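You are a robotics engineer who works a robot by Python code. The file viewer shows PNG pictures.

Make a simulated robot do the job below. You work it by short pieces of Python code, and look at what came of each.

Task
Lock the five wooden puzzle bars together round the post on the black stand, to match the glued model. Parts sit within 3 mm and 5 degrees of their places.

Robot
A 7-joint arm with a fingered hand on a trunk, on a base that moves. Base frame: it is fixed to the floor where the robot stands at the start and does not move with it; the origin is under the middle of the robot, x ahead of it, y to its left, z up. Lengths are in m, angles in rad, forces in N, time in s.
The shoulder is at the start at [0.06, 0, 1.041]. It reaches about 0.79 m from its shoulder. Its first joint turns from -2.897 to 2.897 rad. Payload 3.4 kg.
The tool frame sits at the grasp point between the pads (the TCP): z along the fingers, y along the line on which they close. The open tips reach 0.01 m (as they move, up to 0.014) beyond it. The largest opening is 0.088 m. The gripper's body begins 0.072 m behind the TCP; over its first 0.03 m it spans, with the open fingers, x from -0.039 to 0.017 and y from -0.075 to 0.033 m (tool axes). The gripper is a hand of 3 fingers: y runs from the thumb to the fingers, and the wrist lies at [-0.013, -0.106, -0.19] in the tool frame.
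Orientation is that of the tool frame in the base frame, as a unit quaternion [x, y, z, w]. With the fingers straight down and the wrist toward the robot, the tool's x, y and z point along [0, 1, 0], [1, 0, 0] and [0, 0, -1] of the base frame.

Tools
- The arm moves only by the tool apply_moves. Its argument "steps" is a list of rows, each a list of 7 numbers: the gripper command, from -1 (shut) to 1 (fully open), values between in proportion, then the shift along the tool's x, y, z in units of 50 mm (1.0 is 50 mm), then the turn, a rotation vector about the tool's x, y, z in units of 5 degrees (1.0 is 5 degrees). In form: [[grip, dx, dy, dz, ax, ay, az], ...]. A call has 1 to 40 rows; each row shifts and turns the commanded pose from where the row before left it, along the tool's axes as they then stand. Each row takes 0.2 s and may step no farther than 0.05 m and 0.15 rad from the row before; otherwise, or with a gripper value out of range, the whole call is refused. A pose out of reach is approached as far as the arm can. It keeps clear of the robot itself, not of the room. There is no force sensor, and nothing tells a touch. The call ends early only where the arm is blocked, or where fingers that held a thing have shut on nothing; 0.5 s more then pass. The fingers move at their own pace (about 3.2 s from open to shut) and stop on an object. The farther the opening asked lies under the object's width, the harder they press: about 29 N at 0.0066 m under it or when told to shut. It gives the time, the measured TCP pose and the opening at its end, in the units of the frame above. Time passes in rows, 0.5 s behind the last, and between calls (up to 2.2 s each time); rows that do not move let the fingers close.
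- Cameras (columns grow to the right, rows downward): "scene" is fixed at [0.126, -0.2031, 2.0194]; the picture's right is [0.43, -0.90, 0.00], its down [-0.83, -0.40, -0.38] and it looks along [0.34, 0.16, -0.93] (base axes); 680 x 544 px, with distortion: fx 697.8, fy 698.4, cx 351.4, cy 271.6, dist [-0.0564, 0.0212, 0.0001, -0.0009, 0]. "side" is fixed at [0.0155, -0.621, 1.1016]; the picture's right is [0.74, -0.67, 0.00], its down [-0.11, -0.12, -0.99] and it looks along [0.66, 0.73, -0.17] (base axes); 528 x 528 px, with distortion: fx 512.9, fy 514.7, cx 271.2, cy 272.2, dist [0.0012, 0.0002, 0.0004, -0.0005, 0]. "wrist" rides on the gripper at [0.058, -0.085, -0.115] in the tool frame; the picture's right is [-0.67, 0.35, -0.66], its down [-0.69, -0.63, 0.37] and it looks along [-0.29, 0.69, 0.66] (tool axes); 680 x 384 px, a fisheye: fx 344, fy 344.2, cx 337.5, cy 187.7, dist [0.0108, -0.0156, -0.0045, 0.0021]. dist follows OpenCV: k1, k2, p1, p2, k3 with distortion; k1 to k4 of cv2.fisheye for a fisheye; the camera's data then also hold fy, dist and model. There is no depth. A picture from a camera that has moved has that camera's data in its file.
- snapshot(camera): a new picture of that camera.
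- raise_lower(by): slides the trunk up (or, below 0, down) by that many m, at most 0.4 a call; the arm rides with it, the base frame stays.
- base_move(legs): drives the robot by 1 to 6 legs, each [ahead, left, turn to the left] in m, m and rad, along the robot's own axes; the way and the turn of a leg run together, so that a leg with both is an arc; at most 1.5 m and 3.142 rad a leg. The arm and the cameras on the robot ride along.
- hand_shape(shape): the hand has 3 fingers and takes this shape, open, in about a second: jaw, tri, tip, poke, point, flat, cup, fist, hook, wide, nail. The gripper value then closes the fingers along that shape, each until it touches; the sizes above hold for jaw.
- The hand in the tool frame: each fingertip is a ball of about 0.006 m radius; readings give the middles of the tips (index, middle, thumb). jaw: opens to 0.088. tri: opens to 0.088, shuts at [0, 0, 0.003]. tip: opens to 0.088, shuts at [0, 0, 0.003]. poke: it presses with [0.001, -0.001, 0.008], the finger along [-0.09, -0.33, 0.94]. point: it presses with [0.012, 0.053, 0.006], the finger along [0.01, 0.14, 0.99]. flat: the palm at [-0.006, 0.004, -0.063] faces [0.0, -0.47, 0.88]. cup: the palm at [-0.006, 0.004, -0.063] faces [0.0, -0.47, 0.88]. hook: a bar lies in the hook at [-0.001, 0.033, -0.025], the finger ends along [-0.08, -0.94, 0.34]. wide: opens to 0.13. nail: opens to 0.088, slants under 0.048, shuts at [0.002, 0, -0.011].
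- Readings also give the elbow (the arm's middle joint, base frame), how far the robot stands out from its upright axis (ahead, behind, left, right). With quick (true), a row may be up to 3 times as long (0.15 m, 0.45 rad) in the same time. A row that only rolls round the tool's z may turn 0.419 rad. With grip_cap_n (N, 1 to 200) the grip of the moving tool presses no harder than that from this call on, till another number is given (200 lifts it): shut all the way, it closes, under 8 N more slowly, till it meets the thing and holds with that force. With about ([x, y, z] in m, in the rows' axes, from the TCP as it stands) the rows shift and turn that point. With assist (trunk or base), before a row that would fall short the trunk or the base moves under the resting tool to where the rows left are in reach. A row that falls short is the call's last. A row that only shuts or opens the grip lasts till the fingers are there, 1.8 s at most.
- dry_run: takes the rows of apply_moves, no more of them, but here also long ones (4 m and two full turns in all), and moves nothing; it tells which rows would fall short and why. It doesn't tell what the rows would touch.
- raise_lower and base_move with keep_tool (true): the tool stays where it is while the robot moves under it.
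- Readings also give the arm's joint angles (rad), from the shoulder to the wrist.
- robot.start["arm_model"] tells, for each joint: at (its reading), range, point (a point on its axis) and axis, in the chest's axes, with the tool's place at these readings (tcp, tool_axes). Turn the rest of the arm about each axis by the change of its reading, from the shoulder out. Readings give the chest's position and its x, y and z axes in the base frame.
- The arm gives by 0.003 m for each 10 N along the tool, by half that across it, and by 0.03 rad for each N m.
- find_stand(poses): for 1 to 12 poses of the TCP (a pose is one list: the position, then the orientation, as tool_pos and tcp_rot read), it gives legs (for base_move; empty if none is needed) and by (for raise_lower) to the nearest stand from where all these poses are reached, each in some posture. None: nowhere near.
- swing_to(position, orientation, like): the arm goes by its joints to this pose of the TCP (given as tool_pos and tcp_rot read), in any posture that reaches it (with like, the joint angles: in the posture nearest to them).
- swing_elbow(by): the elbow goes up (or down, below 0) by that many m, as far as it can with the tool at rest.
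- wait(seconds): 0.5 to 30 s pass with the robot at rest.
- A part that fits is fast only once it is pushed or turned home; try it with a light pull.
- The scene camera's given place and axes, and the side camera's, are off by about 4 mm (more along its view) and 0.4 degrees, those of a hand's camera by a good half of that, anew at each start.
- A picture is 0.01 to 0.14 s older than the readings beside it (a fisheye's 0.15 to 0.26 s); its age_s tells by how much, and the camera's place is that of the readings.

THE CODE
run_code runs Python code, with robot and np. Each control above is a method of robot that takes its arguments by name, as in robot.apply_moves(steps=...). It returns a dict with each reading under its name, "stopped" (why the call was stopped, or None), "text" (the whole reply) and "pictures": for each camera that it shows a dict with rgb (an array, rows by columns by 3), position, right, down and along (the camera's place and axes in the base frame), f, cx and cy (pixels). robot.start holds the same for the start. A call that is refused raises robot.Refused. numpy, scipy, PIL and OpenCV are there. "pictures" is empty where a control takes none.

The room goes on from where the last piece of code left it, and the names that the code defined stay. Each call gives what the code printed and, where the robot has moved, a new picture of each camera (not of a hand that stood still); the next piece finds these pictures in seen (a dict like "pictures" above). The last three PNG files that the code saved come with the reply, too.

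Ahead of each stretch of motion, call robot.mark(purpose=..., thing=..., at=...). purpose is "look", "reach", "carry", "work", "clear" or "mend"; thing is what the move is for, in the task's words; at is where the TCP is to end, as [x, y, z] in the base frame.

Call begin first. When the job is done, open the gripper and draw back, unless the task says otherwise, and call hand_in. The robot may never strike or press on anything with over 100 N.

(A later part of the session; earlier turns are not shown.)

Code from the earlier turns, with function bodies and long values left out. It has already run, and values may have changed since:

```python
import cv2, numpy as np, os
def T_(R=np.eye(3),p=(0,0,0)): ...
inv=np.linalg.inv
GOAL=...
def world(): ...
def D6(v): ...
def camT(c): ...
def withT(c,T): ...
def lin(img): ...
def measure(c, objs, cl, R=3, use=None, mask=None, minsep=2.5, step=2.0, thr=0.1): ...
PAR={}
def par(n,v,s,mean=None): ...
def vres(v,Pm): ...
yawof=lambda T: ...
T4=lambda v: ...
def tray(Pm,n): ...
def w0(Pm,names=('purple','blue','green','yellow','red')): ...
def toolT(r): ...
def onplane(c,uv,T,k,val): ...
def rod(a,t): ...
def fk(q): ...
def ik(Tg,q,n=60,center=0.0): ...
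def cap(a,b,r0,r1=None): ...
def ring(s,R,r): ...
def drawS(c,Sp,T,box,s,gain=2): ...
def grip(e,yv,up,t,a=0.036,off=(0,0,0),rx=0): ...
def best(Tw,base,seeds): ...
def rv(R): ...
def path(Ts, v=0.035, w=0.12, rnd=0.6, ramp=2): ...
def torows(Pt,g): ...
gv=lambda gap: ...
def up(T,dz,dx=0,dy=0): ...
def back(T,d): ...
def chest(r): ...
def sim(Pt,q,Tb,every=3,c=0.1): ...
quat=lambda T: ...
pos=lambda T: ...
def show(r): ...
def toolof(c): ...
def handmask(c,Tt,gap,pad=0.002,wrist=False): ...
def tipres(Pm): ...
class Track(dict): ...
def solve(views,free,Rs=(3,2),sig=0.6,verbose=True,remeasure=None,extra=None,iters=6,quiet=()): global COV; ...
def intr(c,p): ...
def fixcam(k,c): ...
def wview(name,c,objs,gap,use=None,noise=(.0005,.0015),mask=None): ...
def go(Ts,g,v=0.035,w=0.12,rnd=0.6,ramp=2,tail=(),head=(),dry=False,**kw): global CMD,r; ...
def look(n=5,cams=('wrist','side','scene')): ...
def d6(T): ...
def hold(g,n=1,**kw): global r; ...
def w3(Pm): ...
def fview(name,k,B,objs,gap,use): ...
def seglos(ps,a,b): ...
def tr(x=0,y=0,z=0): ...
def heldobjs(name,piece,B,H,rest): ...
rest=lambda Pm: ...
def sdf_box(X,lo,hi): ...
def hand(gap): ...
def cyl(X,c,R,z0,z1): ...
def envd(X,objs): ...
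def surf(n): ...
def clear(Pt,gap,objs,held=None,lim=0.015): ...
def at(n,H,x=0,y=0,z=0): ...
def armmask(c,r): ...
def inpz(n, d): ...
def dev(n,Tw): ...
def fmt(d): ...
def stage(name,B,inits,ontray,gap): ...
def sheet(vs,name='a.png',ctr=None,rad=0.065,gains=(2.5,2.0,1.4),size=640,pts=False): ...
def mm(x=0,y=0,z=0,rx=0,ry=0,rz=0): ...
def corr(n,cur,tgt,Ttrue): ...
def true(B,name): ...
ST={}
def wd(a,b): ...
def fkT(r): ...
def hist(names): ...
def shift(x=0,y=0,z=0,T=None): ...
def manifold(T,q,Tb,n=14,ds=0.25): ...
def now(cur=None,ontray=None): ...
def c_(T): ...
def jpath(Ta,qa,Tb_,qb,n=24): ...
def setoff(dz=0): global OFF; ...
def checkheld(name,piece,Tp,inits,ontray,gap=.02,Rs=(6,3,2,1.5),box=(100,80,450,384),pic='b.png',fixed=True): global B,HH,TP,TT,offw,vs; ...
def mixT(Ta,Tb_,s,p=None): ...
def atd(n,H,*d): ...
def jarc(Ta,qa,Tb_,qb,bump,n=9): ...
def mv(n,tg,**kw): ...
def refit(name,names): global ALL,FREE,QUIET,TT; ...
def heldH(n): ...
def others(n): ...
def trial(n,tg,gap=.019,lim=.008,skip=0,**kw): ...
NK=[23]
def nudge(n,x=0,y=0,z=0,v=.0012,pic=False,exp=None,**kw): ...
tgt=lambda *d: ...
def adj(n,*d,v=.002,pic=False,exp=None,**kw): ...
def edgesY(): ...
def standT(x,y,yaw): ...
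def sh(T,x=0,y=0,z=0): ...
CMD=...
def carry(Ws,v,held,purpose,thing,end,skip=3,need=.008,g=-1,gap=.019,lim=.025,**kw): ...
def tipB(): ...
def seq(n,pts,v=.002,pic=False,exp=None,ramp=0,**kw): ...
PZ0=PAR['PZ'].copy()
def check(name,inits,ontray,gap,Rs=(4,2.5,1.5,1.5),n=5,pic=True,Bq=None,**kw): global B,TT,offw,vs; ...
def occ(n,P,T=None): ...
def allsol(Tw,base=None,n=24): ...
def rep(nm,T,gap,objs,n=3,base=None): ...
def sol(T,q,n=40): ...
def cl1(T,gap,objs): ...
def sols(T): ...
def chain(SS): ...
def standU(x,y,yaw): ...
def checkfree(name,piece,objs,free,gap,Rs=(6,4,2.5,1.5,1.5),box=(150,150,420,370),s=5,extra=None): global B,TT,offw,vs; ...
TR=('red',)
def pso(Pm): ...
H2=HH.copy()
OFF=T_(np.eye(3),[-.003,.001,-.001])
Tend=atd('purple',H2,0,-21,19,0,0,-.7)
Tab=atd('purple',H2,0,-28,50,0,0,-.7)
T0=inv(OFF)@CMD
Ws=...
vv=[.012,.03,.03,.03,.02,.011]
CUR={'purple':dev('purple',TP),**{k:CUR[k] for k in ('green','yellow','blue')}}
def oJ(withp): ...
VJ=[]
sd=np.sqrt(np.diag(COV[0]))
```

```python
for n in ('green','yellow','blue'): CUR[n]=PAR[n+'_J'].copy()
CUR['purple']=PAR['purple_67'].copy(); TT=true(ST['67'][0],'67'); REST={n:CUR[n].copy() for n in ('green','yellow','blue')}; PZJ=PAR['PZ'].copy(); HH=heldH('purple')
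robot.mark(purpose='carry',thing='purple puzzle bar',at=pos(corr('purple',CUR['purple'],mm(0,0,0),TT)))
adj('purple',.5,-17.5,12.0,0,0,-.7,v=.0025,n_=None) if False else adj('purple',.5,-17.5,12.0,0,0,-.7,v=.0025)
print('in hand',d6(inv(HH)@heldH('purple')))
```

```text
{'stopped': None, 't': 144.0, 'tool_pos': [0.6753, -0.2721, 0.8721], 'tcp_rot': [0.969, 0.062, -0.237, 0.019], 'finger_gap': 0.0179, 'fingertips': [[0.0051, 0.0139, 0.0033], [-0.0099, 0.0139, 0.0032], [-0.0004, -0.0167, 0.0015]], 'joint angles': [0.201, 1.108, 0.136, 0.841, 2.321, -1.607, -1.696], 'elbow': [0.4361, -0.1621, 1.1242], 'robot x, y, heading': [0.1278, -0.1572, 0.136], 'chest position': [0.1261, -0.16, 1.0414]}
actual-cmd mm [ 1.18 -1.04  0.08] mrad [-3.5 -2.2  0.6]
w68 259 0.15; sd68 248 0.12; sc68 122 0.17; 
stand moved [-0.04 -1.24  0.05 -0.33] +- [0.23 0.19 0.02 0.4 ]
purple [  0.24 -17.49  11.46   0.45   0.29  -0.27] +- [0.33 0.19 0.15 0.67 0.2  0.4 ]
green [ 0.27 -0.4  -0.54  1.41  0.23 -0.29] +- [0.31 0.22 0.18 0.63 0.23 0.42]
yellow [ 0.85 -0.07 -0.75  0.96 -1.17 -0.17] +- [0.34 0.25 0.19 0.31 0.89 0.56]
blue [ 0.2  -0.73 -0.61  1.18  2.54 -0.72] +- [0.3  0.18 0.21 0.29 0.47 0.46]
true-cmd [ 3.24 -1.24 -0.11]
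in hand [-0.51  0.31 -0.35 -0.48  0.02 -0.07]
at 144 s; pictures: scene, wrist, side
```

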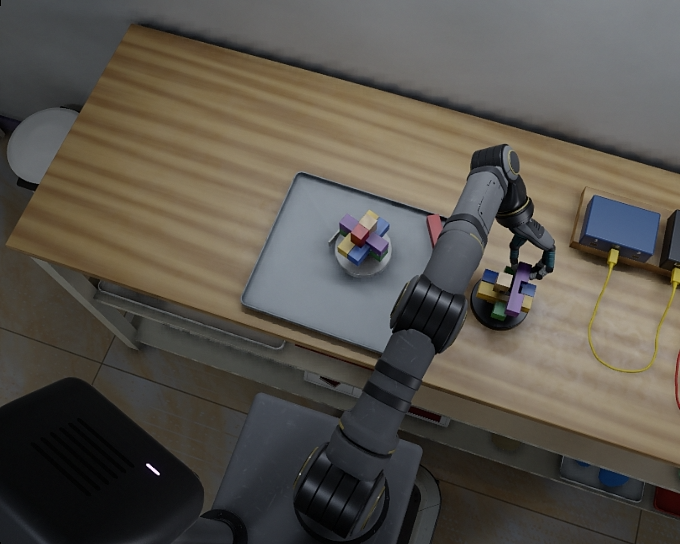

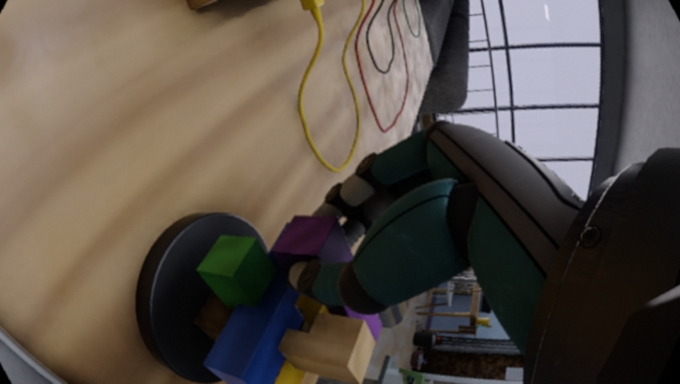

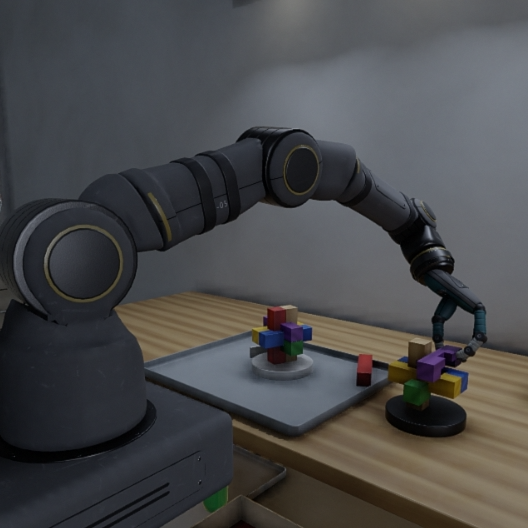

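```python
def tight(name,n):
    global TT
    B_,V=ST[name]; keep={k:PAR[k+'_'+name].copy() for k in REST}; pz=PAR['PZ'].copy()
    for k in REST: par(k+'_'+name,REST[k],[.00012]*3+[.005]*3)
    par('PZ',PZJ,[.0001,.0001,.00002,.003])
    solve(V,[n+'_'+name]+[k+'_'+name for k in REST]+['PZ','n_w'+name],Rs=(2,1.5,1.5),verbose=False); sd=np.sqrt(np.diag(COV[0]))
    print('TIGHT',n,fmt(PAR[n+'_'+name]),'+-',fmt(sd[:6]),['%.2f'%np.median(abs(vres(v,PAR))) for v in V if len(v['M'])])
    for k in list(REST)+[n]: CUR[k]=PAR[k+'_'+name].copy()
    TT=true(B_,name); print('in hand',d6(inv(HH)@heldH(n)),'via hand',fmt(dev(n,TT@HH)))
tight('68','purple')
```

```text
TIGHT purple [  0.21 -17.44  11.46   0.55   0.33  -0.46] +- [0.21 0.16 0.14 0.67 0.2  0.19] ['0.18', '0.12', '0.11']
in hand [-0.53  0.34 -0.32 -0.61  0.15 -0.08] via hand [ -0.33 -17.77  11.15  -0.06   0.18  -0.54]
at 144 s; pictures: none, as the robot has not moved
```

```python
HH=mixT(HH,heldH('purple'),.5)
seq('purple',[(.4,.2,-.9),(.4,.8,-4)],v=.0014,pic=True)
print('in hand',d6(inv(HH)@heldH('purple'))); tight(str(NK[0]),'purple')
```

```text
{'stopped': None, 't': 145.2, 'tool_pos': [0.6742, -0.2697, 0.8674], 'tcp_rot': [0.969, 0.062, -0.237, 0.019], 'finger_gap': 0.0179, 'fingertips': [[0.0051, 0.0139, 0.0033], [-0.0099, 0.0139, 0.0032], [-0.0004, -0.0167, 0.0015]], 'joint angles': [0.199, 1.117, 0.138, 0.838, 2.321, -1.604, -1.691], 'elbow': [0.4359, -0.1616, 1.1267], 'robot x, y, heading': [0.1278, -0.1572, 0.136], 'chest position': [0.126, -0.16, 1.0414]}
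actual-cmd mm [ 2.48 -0.66 -0.24] mrad [-1.3 -4.5 -0.2]
w69 252 0.11; sd69 257 0.13; sc69 118 0.12; 
stand moved [ 0.05 -1.28  0.05 -0.42] +- [0.24 0.19 0.02 0.37]
purple [  0.39 -16.38   7.41   0.32   0.52  -0.14] +- [0.31 0.2  0.14 0.61 0.21 0.37]
green [ 0.49 -0.38 -0.59  1.45  0.1  -0.3 ] +- [0.32 0.22 0.18 0.64 0.23 0.4 ]
yellow [ 0.62 -0.09 -0.67  0.87 -0.94 -0.12] +- [0.35 0.25 0.2  0.31 0.88 0.54]
blue [ 0.08 -0.74 -0.55  0.93  2.3  -0.85] +- [0.31 0.18 0.21 0.3  0.47 0.44]
true-cmd [ 3.37 -0.62 -0.16]
in hand [ 0.15 -0.23 -0.23  0.17  0.26 -0.08]
TIGHT purple [  0.29 -16.4    7.5    0.4    0.54  -0.32] +- [0.19 0.16 0.13 0.61 0.21 0.19] ['0.13', '0.12', '0.12']
in hand [ 0.07 -0.22 -0.37  0.1   0.33 -0.13] via hand [  0.37 -16.18   7.13   0.5    0.21  -0.45]
at 145 s; pictures: scene, wrist, side, a.png
```

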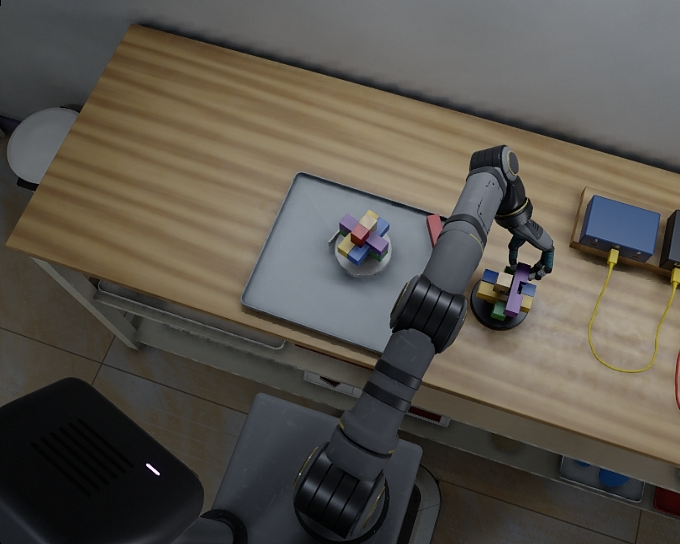

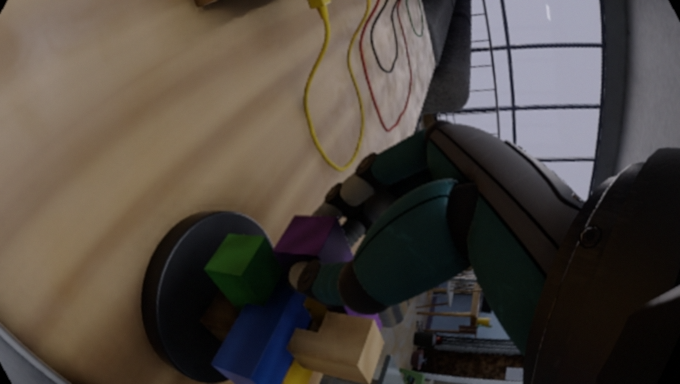

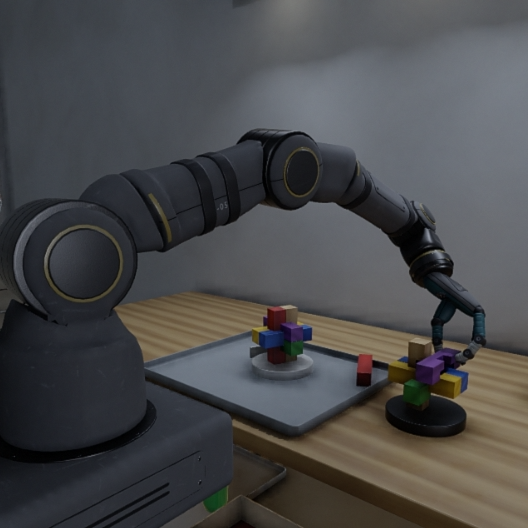

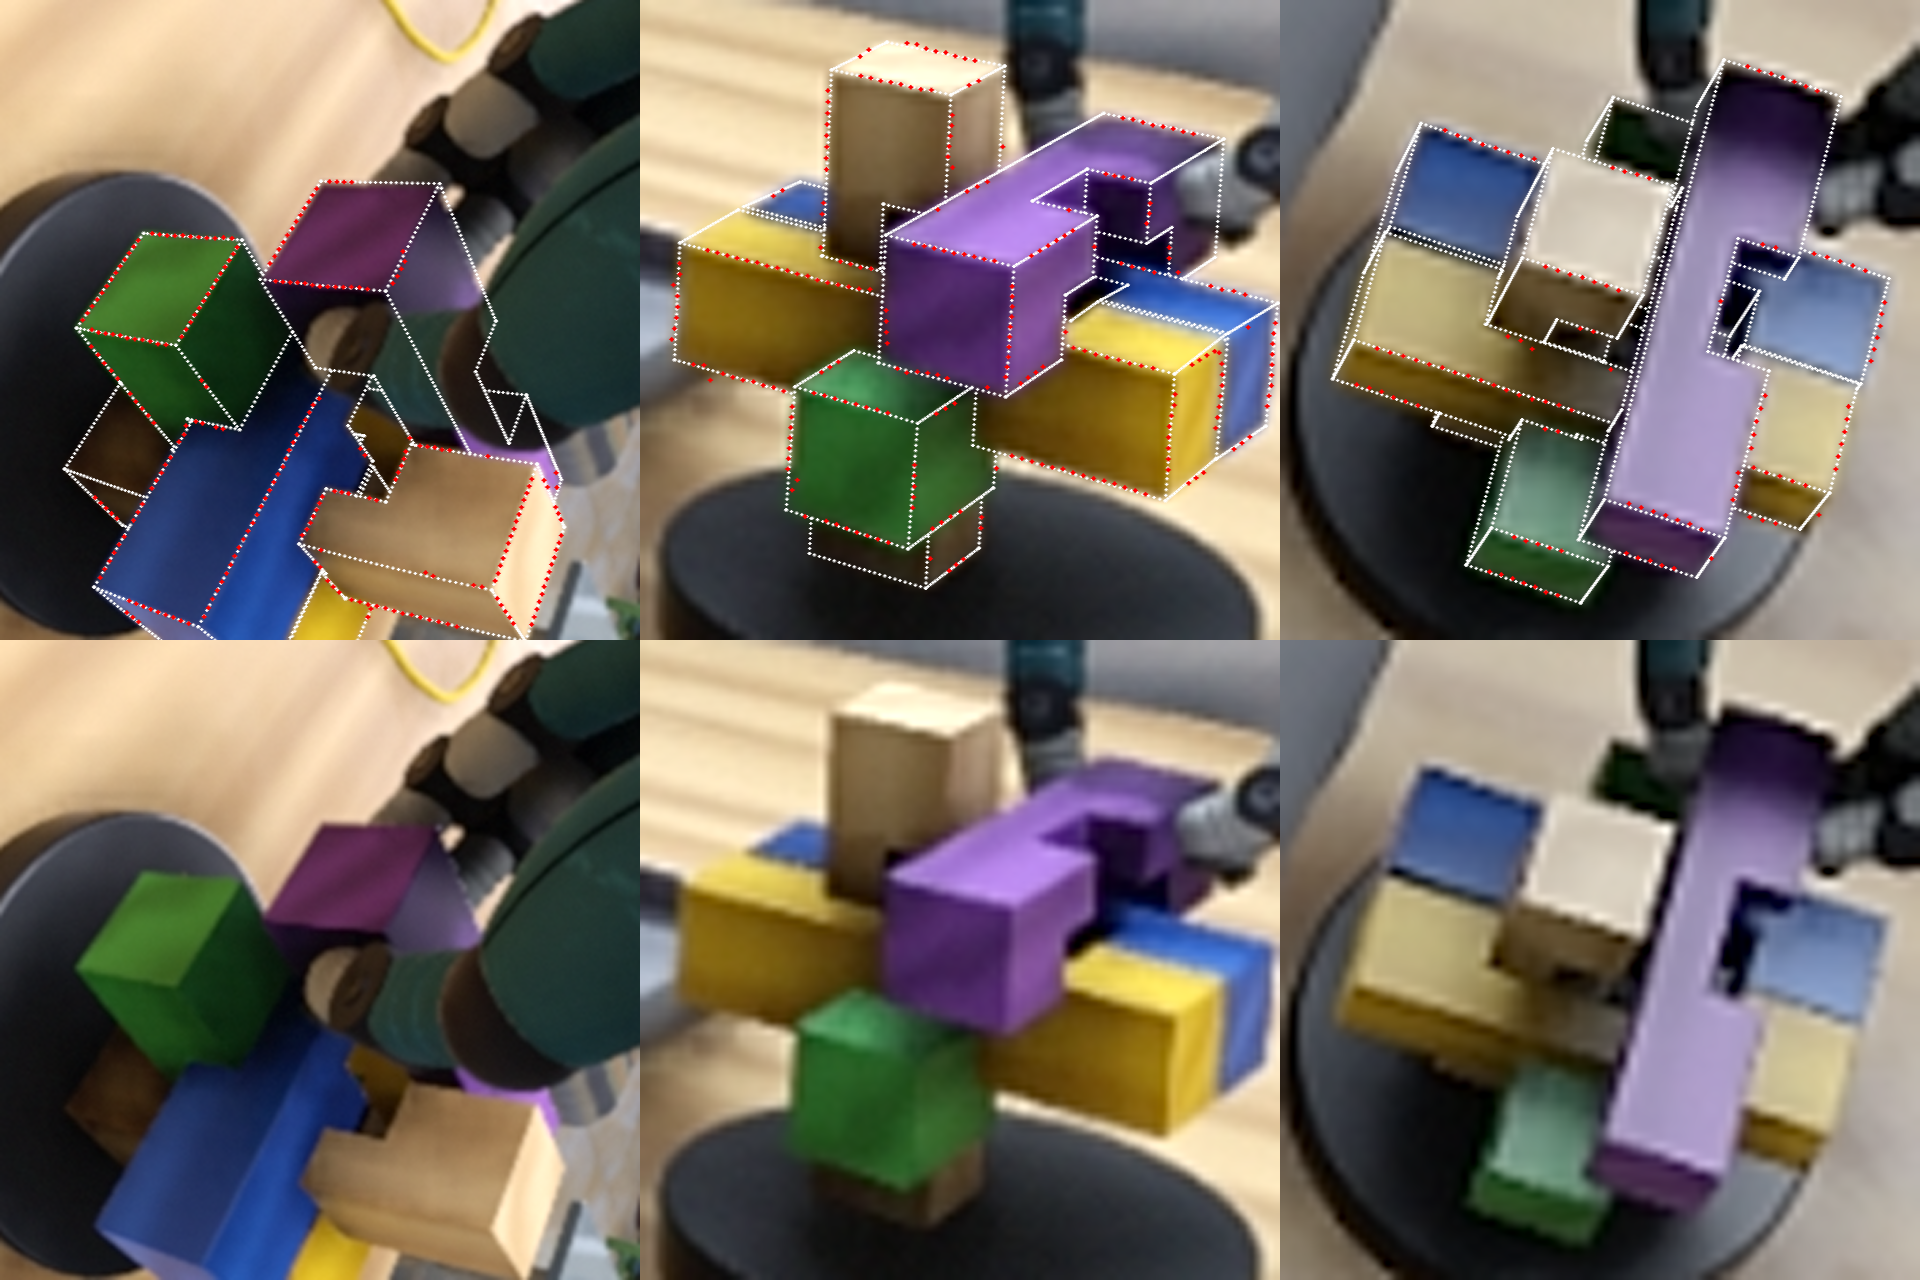

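```python
seq('purple',[(.1,1.2,-6.6),(.1,2.6,-7.3)],v=.002,pic=True)
print('in hand',d6(inv(HH)@heldH('purple'))); tight(str(NK[0]),'purple')
```

```text
{'stopped': None, 't': 146.6, 'tool_pos': [0.6746, -0.2669, 0.8617], 'tcp_rot': [0.969, 0.062, -0.237, 0.019], 'finger_gap': 0.018, 'fingertips': [[0.0051, 0.0139, 0.0033], [-0.0105, 0.0149, 0.0027], [-0.0004, -0.0167, 0.0015]], 'joint angles': [0.195, 1.131, 0.14, 0.838, 2.32, -1.599, -1.679], 'elbow': [0.4371, -0.1627, 1.1208], 'robot x, y, heading': [0.1278, -0.1572, 0.136], 'chest position': [0.126, -0.16, 1.0414]}
actual-cmd mm [ 1.87 -0.42  0.07] mrad [-2.3 -2.2  1.9]
w70 240 0.13; sd70 249 0.12; sc70 125 0.14; 
stand moved [-0.06 -1.31  0.05 -0.51] +- [0.23 0.19 0.02 0.35]
purple [  0.75 -14.45   0.78   0.88   1.04   0.45] +- [0.3  0.21 0.16 0.73 0.23 0.35]
green [ 0.39 -0.29 -0.49  1.28  0.08  0.32] +- [0.32 0.24 0.18 0.68 0.26 0.38]
yellow [ 0.64 -0.14 -0.67  1.02 -0.71  0.81] +- [0.32 0.24 0.19 0.29 0.83 0.5 ]
blue [-0.26 -0.47 -0.72  1.43  1.81 -0.61] +- [0.31 0.19 0.16 0.26 0.42 0.41]
true-cmd [ 3.66 -1.27 -0.22]
in hand [ 0.21 -0.13 -0.93 -0.44  0.71 -0.45]
TIGHT purple [  0.61 -14.54   0.79   0.83   1.    -0.11] +- [0.19 0.17 0.14 0.72 0.22 0.2 ] ['0.20', '0.12', '0.12']
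in hand [ 0.3  -0.23 -0.86 -0.46  0.71 -0.47] via hand [  0.91 -14.31  -0.07   0.37   0.3   -0.58]
at 147 s; pictures: scene, wrist, side, a.png
```

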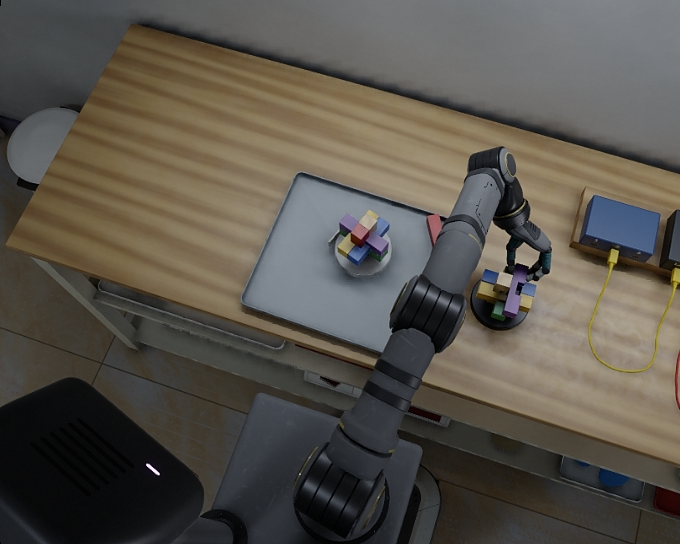

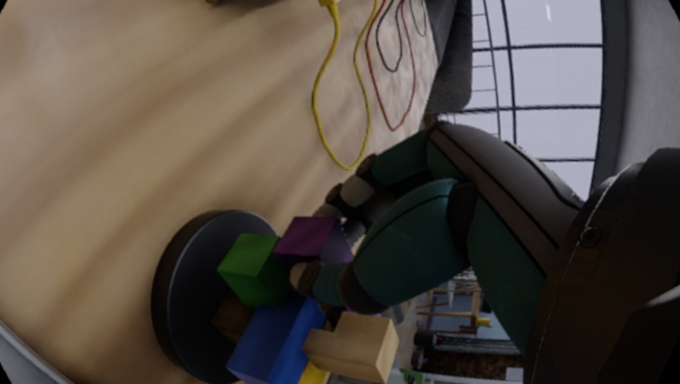

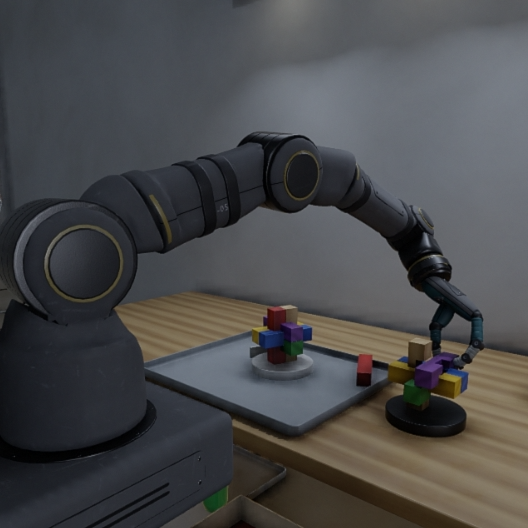

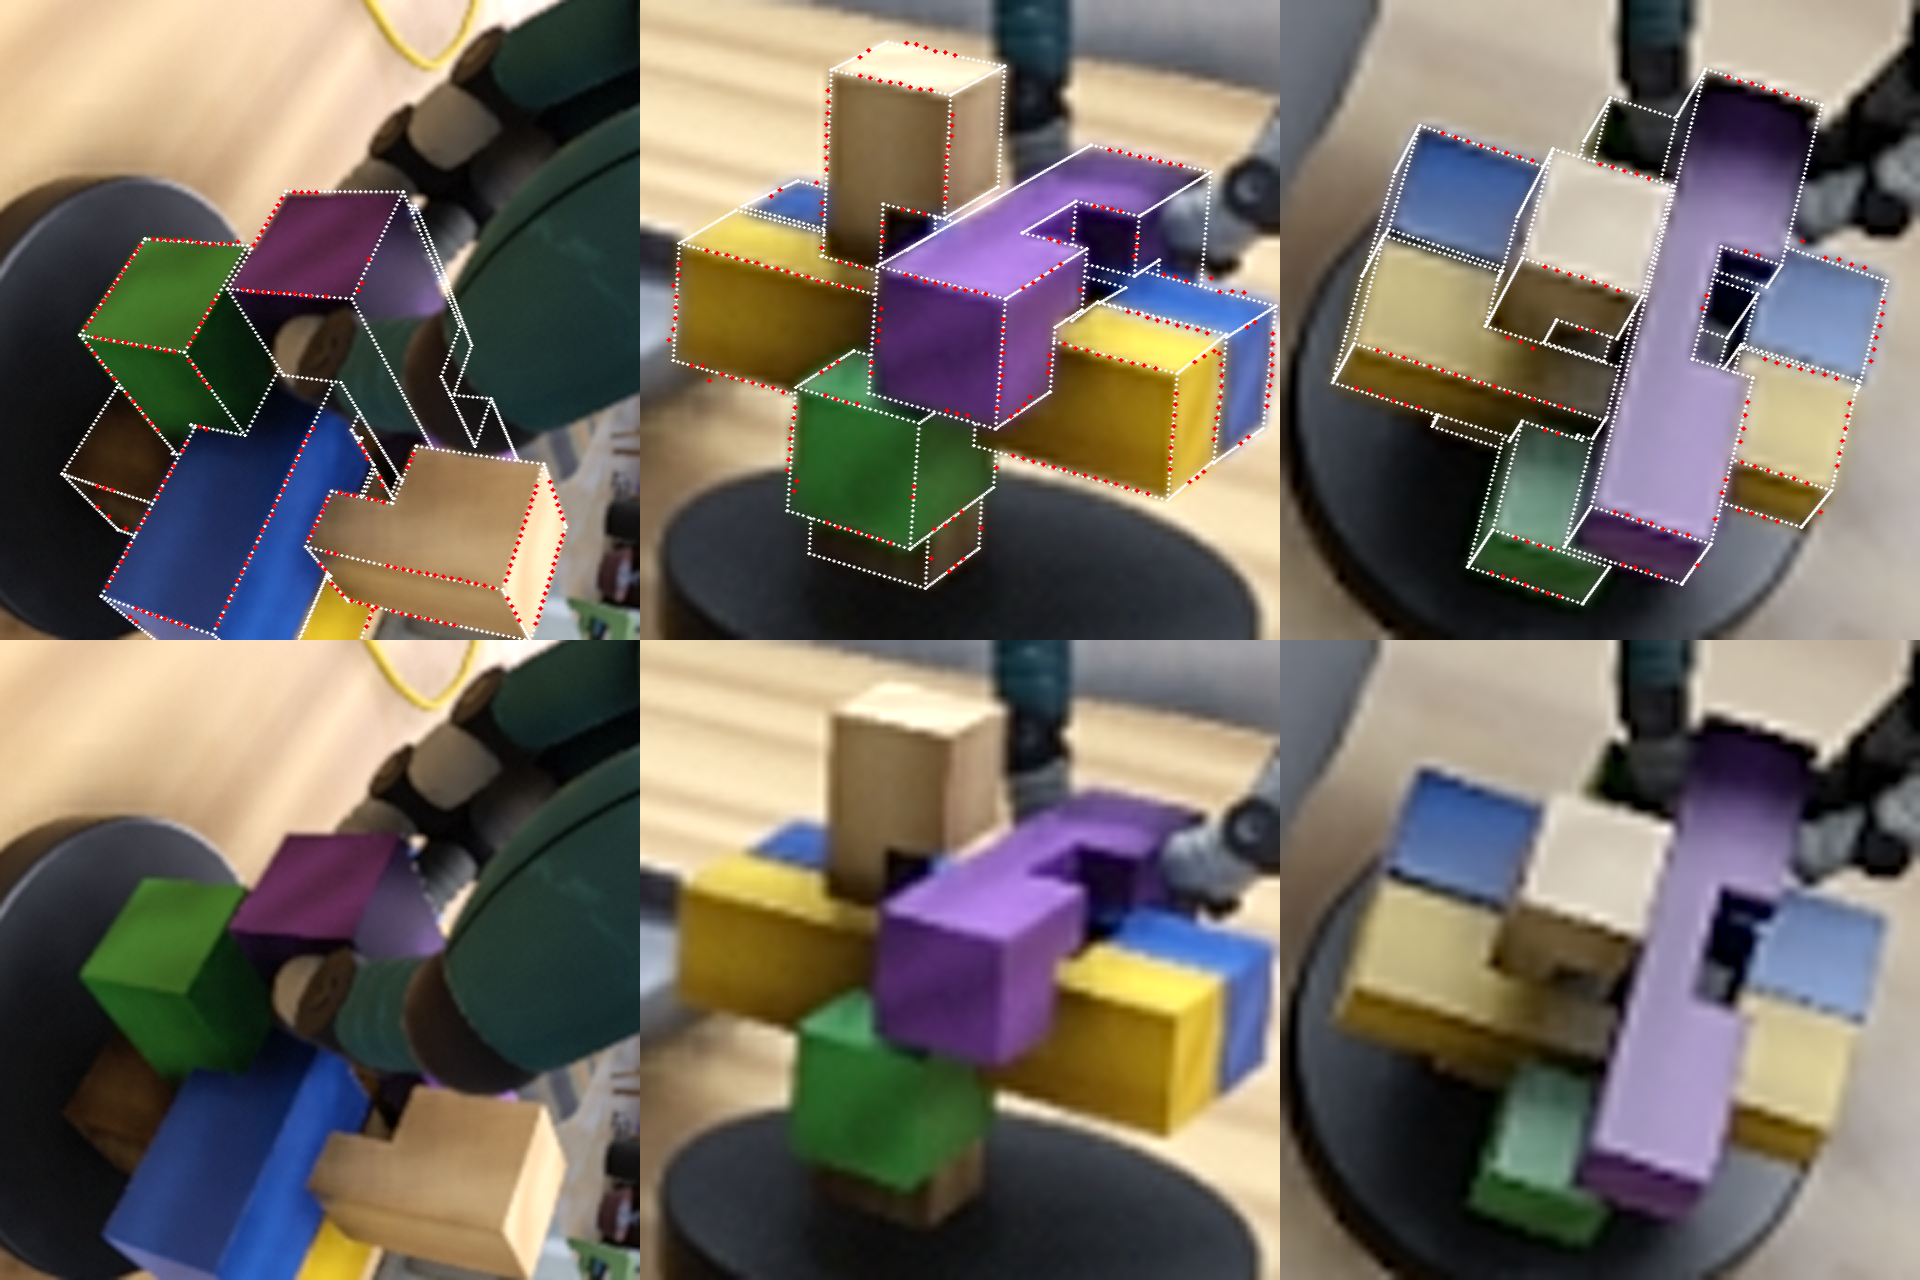

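```python
seq('purple',[(-.55,.3,-.1),(-.55,1.2,-.45)],v=.001,pic=False)
print('in hand',d6(inv(HH)@heldH('purple'))); tight(str(NK[0]),'purple')
```

```text
{'stopped': None, 't': 147.7, 'tool_pos': [0.6735, -0.2657, 0.8599], 'tcp_rot': [0.969, 0.062, -0.237, 0.019], 'finger_gap': 0.0181, 'fingertips': [[0.0051, 0.0139, 0.0033], [-0.0105, 0.0149, 0.0027], [-0.0003, -0.0152, 0.0015]], 'joint angles': [0.195, 1.126, 0.141, 0.848, 2.32, -1.595, -1.672], 'elbow': [0.4333, -0.1621, 1.1222], 'robot x, y, heading': [0.1279, -0.1572, 0.136], 'chest position': [0.1261, -0.16, 1.0414]}
actual-cmd mm [ 1.19 -0.66  0.77] mrad [-2.2 -4.7  1.2]
w71 249 0.13; sd71 253 0.18; sc71 128 0.18; 
stand moved [-0.02 -1.32  0.05 -0.4 ] +- [0.24 0.18 0.02 0.35]
purple [  0.02 -13.04   0.2    0.3    0.36  -0.64] +- [0.31 0.21 0.16 0.67 0.22 0.35]
green [ 0.25 -0.23 -0.5   1.51  0.03 -0.15] +- [0.33 0.23 0.19 0.69 0.26 0.38]
yellow [ 0.47 -0.04 -0.64  1.23 -0.83  0.33] +- [0.33 0.24 0.19 0.29 0.84 0.5 ]
blue [-0.3  -0.57 -0.76  1.73  1.83 -0.92] +- [0.32 0.19 0.18 0.28 0.42 0.42]
true-cmd [ 3.41 -1.55  0.22]
in hand [ 0.05  0.25 -0.42  0.17  0.13  0.44]
TIGHT purple [ -0.01 -13.13   0.2    0.18   0.34  -0.97] +- [0.2  0.17 0.14 0.67 0.22 0.19] ['0.16', '0.18', '0.12']
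in hand [ 0.19  0.12 -0.32  0.23  0.17  0.41] via hand [  0.18 -13.25  -0.12   0.41   0.18  -0.56]
at 148 s; pictures: scene, wrist, side
```

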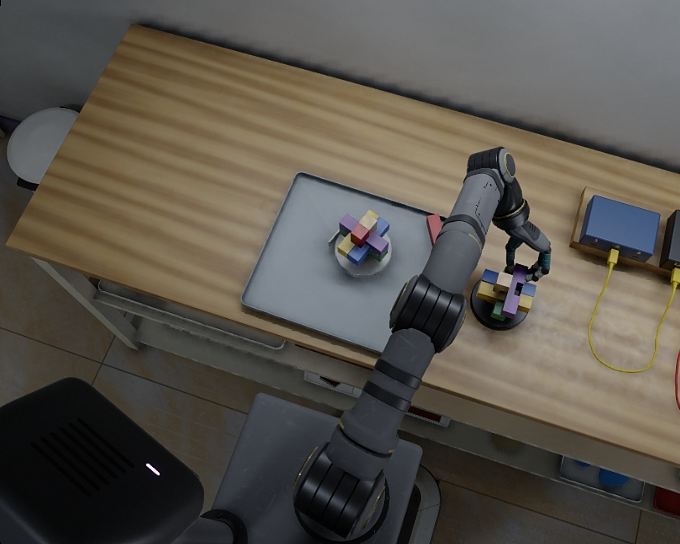

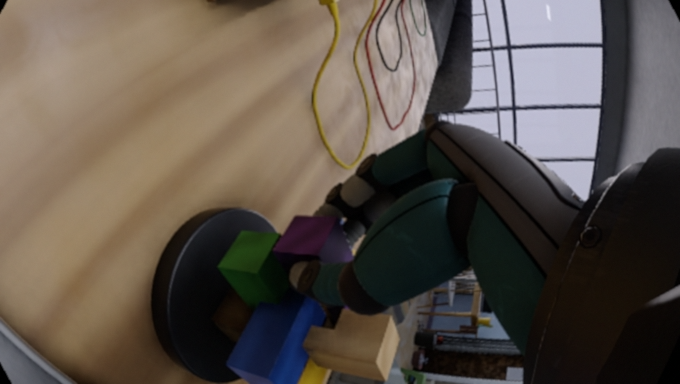

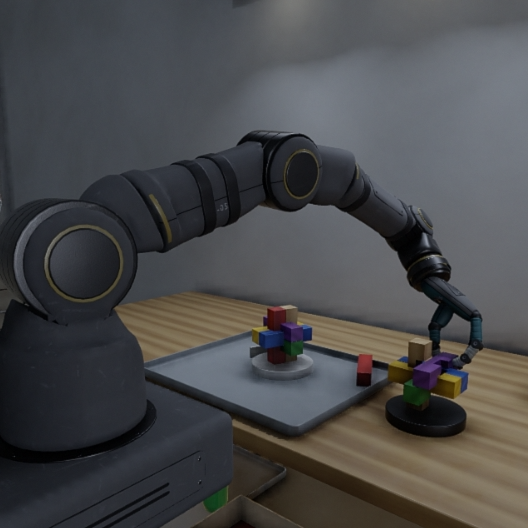

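```python
HH=heldH('purple')
seq('purple',[(.1,4.2,-.05)],v=.0015,pic=False)
print('in hand',d6(inv(HH)@heldH('purple')))
```

```text
{'stopped': None, 't': 148.7, 'tool_pos': [0.6723, -0.2617, 0.8613], 'tcp_rot': [0.969, 0.062, -0.237, 0.019], 'finger_gap': 0.0181, 'fingertips': [[0.0051, 0.0139, 0.0033], [-0.0105, 0.0149, 0.0027], [-0.0003, -0.0152, 0.0015]], 'joint angles': [0.187, 1.122, 0.145, 0.852, 2.32, -1.6, -1.663], 'elbow': [0.4382, -0.159, 1.1245], 'robot x, y, heading': [0.1278, -0.1572, 0.136], 'chest position': [0.1261, -0.16, 1.0414]}
actual-cmd mm [ 1.69 -0.94 -0.32] mrad [-1.2 -4.2 -0.1]
w72 240 0.14; sd72 233 0.12; sc72 120 0.14; 
stand moved [-0.11 -1.27  0.05 -0.49] +- [0.25 0.18 0.02 0.38]
purple [ 0.54 -8.24  0.01  0.22  0.47 -0.48] +- [0.31 0.22 0.17 0.7  0.23 0.39]
green [ 0.37 -0.16 -0.49  1.72  0.04 -0.33] +- [0.36 0.25 0.21 0.62 0.31 0.4 ]
yellow [ 0.66  0.03 -0.59  1.57 -0.78  0.11] +- [0.33 0.24 0.19 0.29 0.81 0.51]
blue [-0.03 -0.74 -0.47  1.66  1.96 -0.62] +- [0.34 0.19 0.22 0.29 0.5  0.45]
true-cmd [ 3.59 -0.99 -0.09]
in hand [-0.24  0.23 -0.24  0.06  0.02 -0.08]
at 149 s; pictures: scene, wrist, side
```

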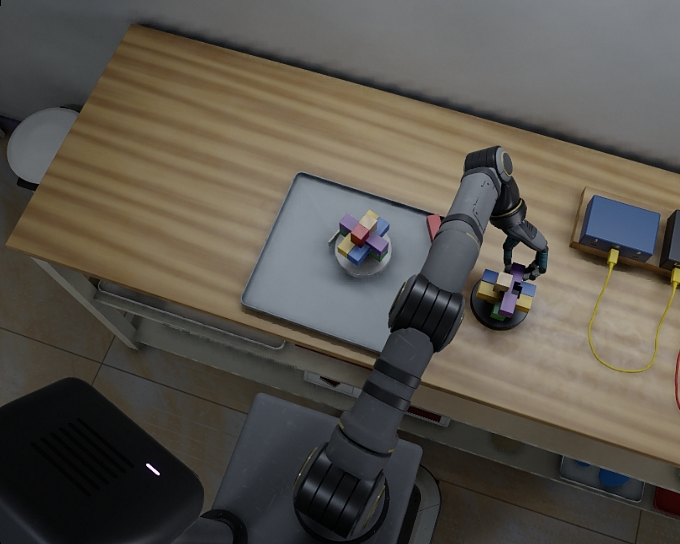

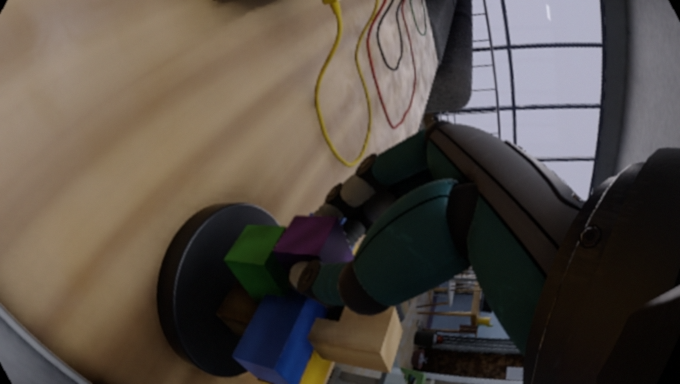

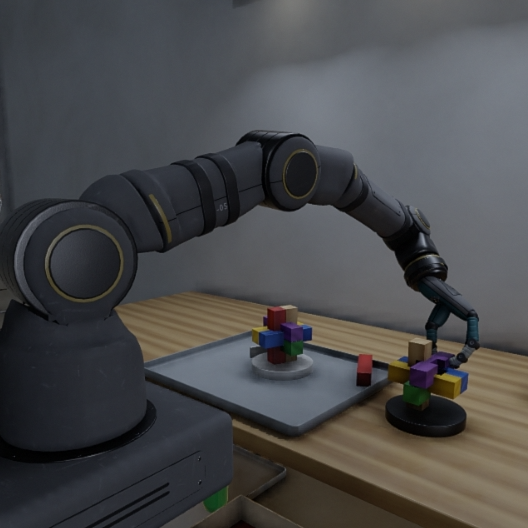

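```python
seq('purple',[(-.3,3,0),(-.4,8.2,0)],v=.002,pic=True)
print('in hand',d6(inv(HH)@heldH('purple')))
```

```text
{'stopped': None, 't': 150.3, 'tool_pos': [0.672, -0.2549, 0.8594], 'tcp_rot': [0.969, 0.062, -0.237, 0.019], 'finger_gap': 0.0181, 'fingertips': [[0.0051, 0.0139, 0.0033], [-0.0105, 0.0149, 0.0027], [-0.0003, -0.0152, 0.0015]], 'joint angles': [0.178, 1.115, 0.15, 0.871, 2.321, -1.602, -1.646], 'elbow': [0.4362, -0.1599, 1.124], 'robot x, y, heading': [0.1279, -0.1572, 0.136], 'chest position': [0.1261, -0.1599, 1.0414]}
actual-cmd mm [ 1.17 -0.32  0.04] mrad [-2.  -4.3  0.3]
w73 219 0.22; sd73 224 0.12; sc73 126 0.12; 
stand moved [-0.21 -1.15  0.05 -0.52] +- [0.27 0.21 0.02 0.48]
purple [ 0.48 -0.34 -0.65  0.41  0.54 -0.58] +- [0.42 0.3  0.23 0.77 0.25 0.5 ]
green [ 0.38 -0.04 -0.44  0.53  0.33  0.14] +- [0.41 0.27 0.24 0.74 0.33 0.5 ]
yellow [ 0.49  0.52 -0.74  0.1   0.16  0.52] +- [0.36 0.27 0.17 0.28 0.68 0.59]
blue [ 0.22 -0.62 -0.84  0.79  0.4   0.52] +- [0.34 0.23 0.16 0.25 0.35 0.56]
true-cmd [ 3.94 -1.12 -0.42]
in hand [-0.16  0.24  0.08 -0.19  0.11  0.05]
at 150 s; pictures: scene, wrist, side, a.png
```

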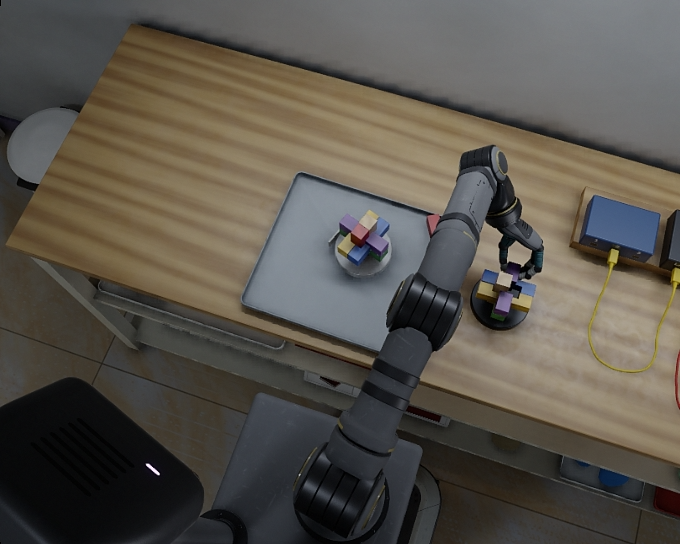

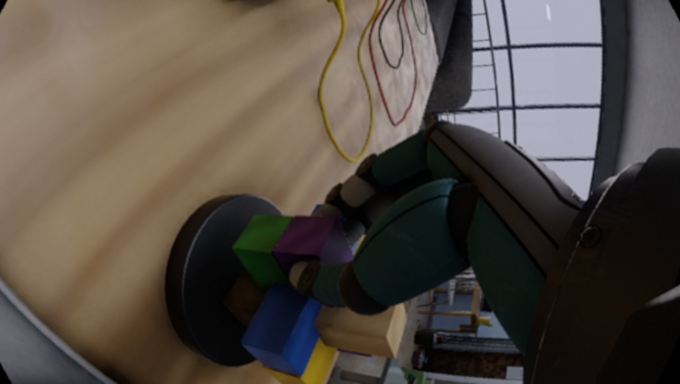

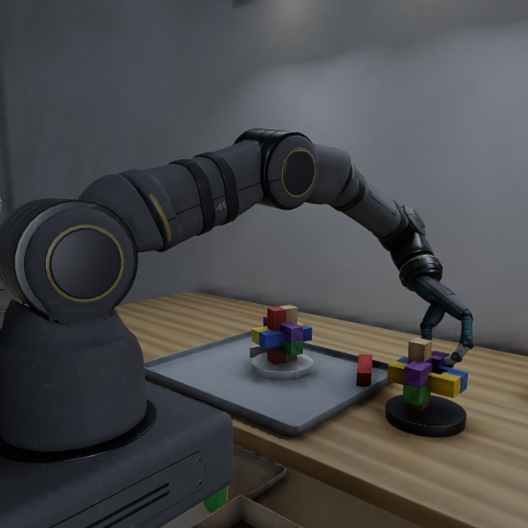

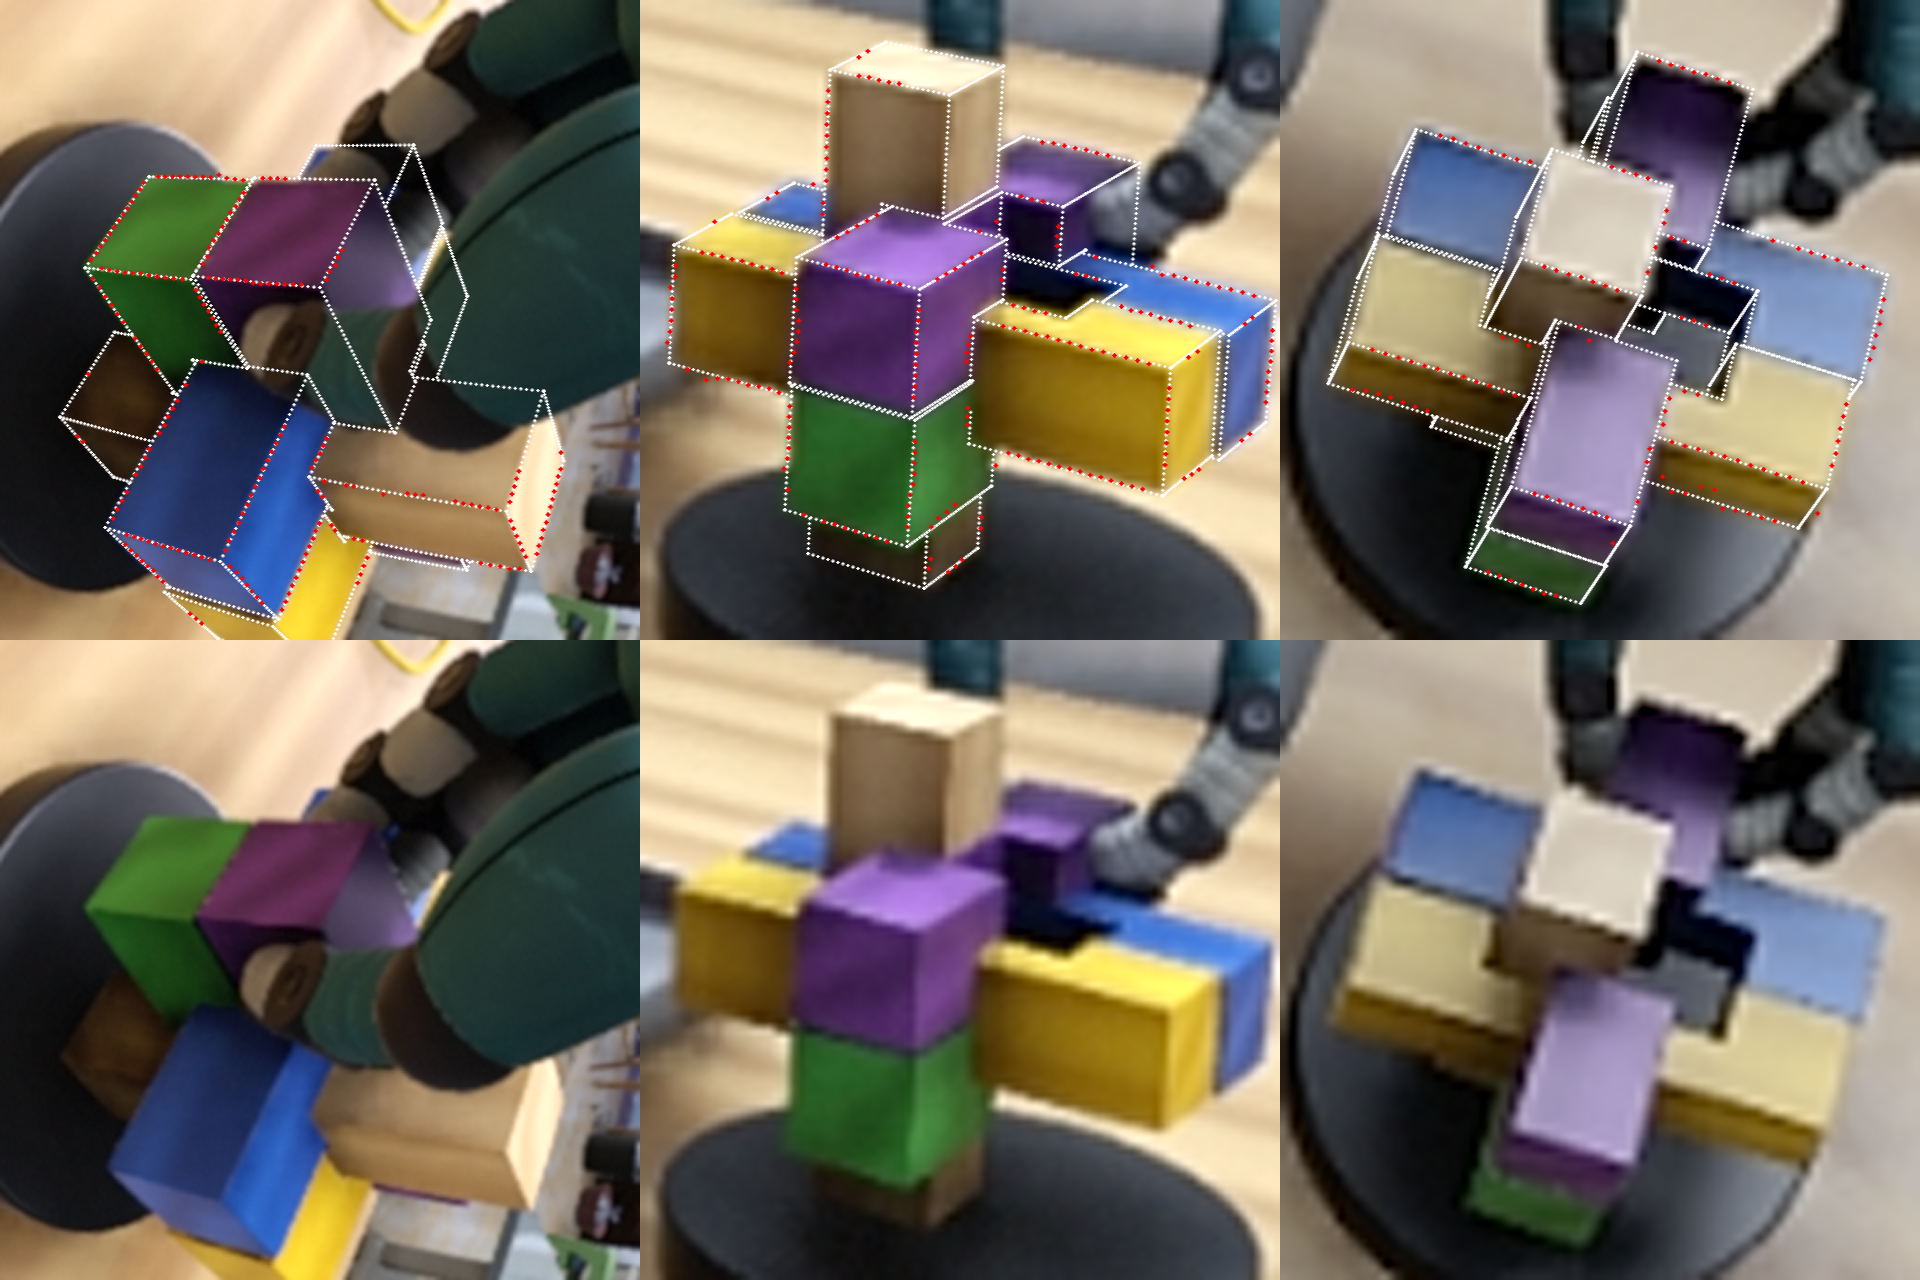

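```python
seq('purple',[(-.25,.6,.3)],v=.001,pic=False)
print('in hand',d6(inv(HH)@heldH('purple')))
```

```text
{'stopped': None, 't': 150.9, 'tool_pos': [0.6721, -0.2544, 0.8599], 'tcp_rot': [0.969, 0.062, -0.237, 0.019], 'finger_gap': 0.0181, 'fingertips': [[0.0051, 0.0139, 0.0033], [-0.0105, 0.0149, 0.0027], [-0.0003, -0.0152, 0.0015]], 'joint angles': [0.176, 1.114, 0.15, 0.869, 2.323, -1.604, -1.648], 'elbow': [0.432, -0.1571, 1.1267], 'robot x, y, heading': [0.1278, -0.1572, 0.136], 'chest position': [0.1261, -0.1599, 1.0414]}
actual-cmd mm [ 1.77 -0.54 -0.14] mrad [-1.5 -2.5  1.3]
w74 227 0.17; sd74 216 0.13; sc74 127 0.17; 
stand moved [-0.04 -1.07  0.05 -0.63] +- [0.27 0.2  0.02 0.46]
purple [ 0.23  0.2  -0.22  0.47  0.52 -0.14] +- [0.38 0.23 0.2  0.68 0.23 0.47]
green [ 0.27 -0.22 -0.5   2.45  0.13  0.37] +- [0.44 0.29 0.26 0.86 0.49 0.49]
yellow [-0.3  -0.26 -0.49  2.33  0.31  1.2 ] +- [0.35 0.26 0.2  0.26 0.89 0.56]
blue [-0.32 -0.74 -0.72  1.59  1.45  0.3 ] +- [0.34 0.22 0.2  0.25 0.52 0.54]
true-cmd [ 3.88 -1.02 -0.33]
in hand [-0.39  0.13  0.05 -0.24  0.07 -0.27]
at 151 s; pictures: scene, wrist, side
```

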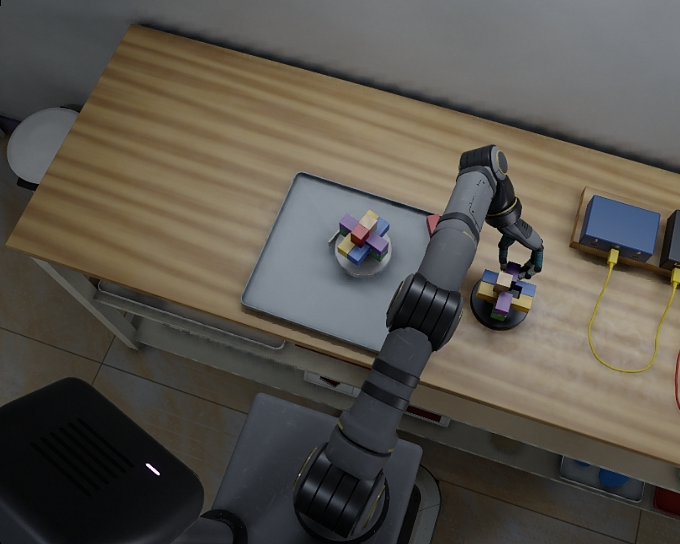

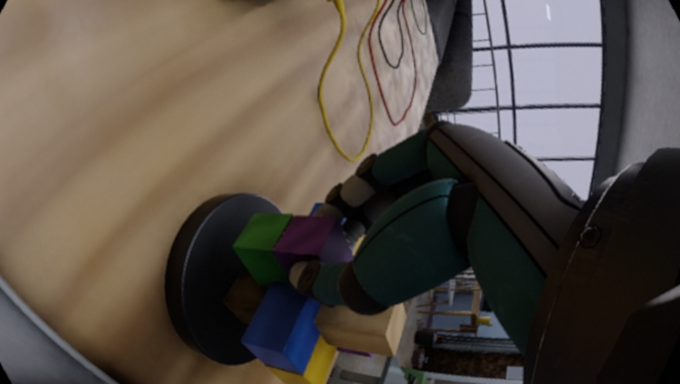

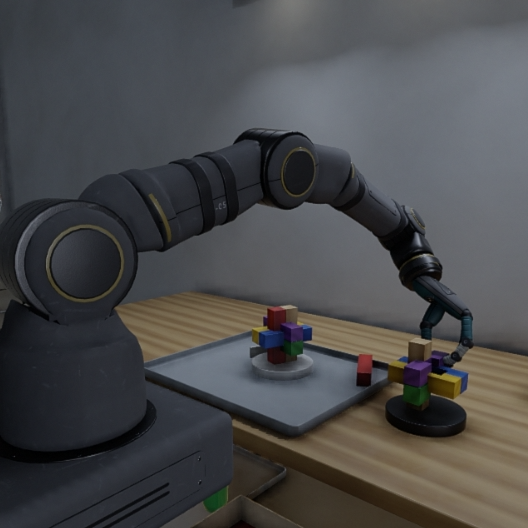

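```python
clear([TT,TT],.036,now(),lim=.015)
robot.mark(purpose='clear',thing='purple puzzle bar',at=pos(CMD))
hold(-1,1,grip_cap_n=3)
hold(gv(.035),1)
NK[0]+=1; check(str(NK[0]),dict(CUR),TR,.035,pic=True)
```

```text
hand-purple0 6.0 mm at 0.00 [  0. -24.   2.]
    hand-green1 12.3 mm at 1.00 [ 5. 24.  2.]
    hand-blue3 4.1 mm at 1.00 [-9. 24.  3.]
{'stopped': None, 't': 151.8, 'tool_pos': [0.671, -0.2534, 0.8601], 'tcp_rot': [0.969, 0.062, -0.237, 0.019], 'finger_gap': 0.0203, 'fingertips': [[0.0051, 0.0139, 0.0033], [-0.0085, 0.0152, 0.0031], [0.0, -0.0176, 0.0024]], 'joint angles': [0.176, 1.114, 0.15, 0.869, 2.323, -1.604, -1.648], 'elbow': [0.437, -0.1544, 1.1262], 'robot x, y, heading': [0.1278, -0.1572, 0.136], 'chest position': [0.1261, -0.1599, 1.0414]}
{'stopped': None, 't': 153.0, 'tool_pos': [0.671, -0.2534, 0.8601], 'tcp_rot': [0.969, 0.062, -0.237, 0.019], 'finger_gap': 0.0348, 'fingertips': [[0.0059, 0.024, 0.0036], [-0.009, 0.0227, 0.0032], [-0.0004, -0.025, 0.0026]], 'joint angles': [0.176, 1.114, 0.15, 0.869, 2.323, -1.606, -1.648], 'elbow': [0.4364, -0.1577, 1.1233], 'robot x, y, heading': [0.1278, -0.1572, 0.136], 'chest position': [0.1261, -0.1599, 1.0414]}
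actual-cmd mm [ 1.75 -0.64 -0.12] mrad [-1.6 -2.4  1.2]
w75 206 0.17; sd75 224 0.16; sc75 139 0.17; 
stand moved [-0.08 -1.26  0.05 -0.79] +- [0.28 0.2  0.02 0.44]
purple [-0.06  0.01 -0.46  0.51  0.01  0.8 ] +- [0.37 0.25 0.17 0.72 0.21 0.46]
green [ 0.6   0.03 -0.5   2.53 -0.2   0.53] +- [0.49 0.33 0.28 0.88 0.6  0.47]
yellow [-0.3  -0.06 -0.46  2.29  0.12  1.51] +- [0.36 0.27 0.21 0.26 0.88 0.54]
blue [-0.1  -0.61 -0.82  1.76  1.09  0.99] +- [0.33 0.22 0.19 0.22 0.55 0.49]
true-cmd [ 4.17 -1.04 -0.13]
at 153 s; pictures: scene, wrist, side, a.png
```

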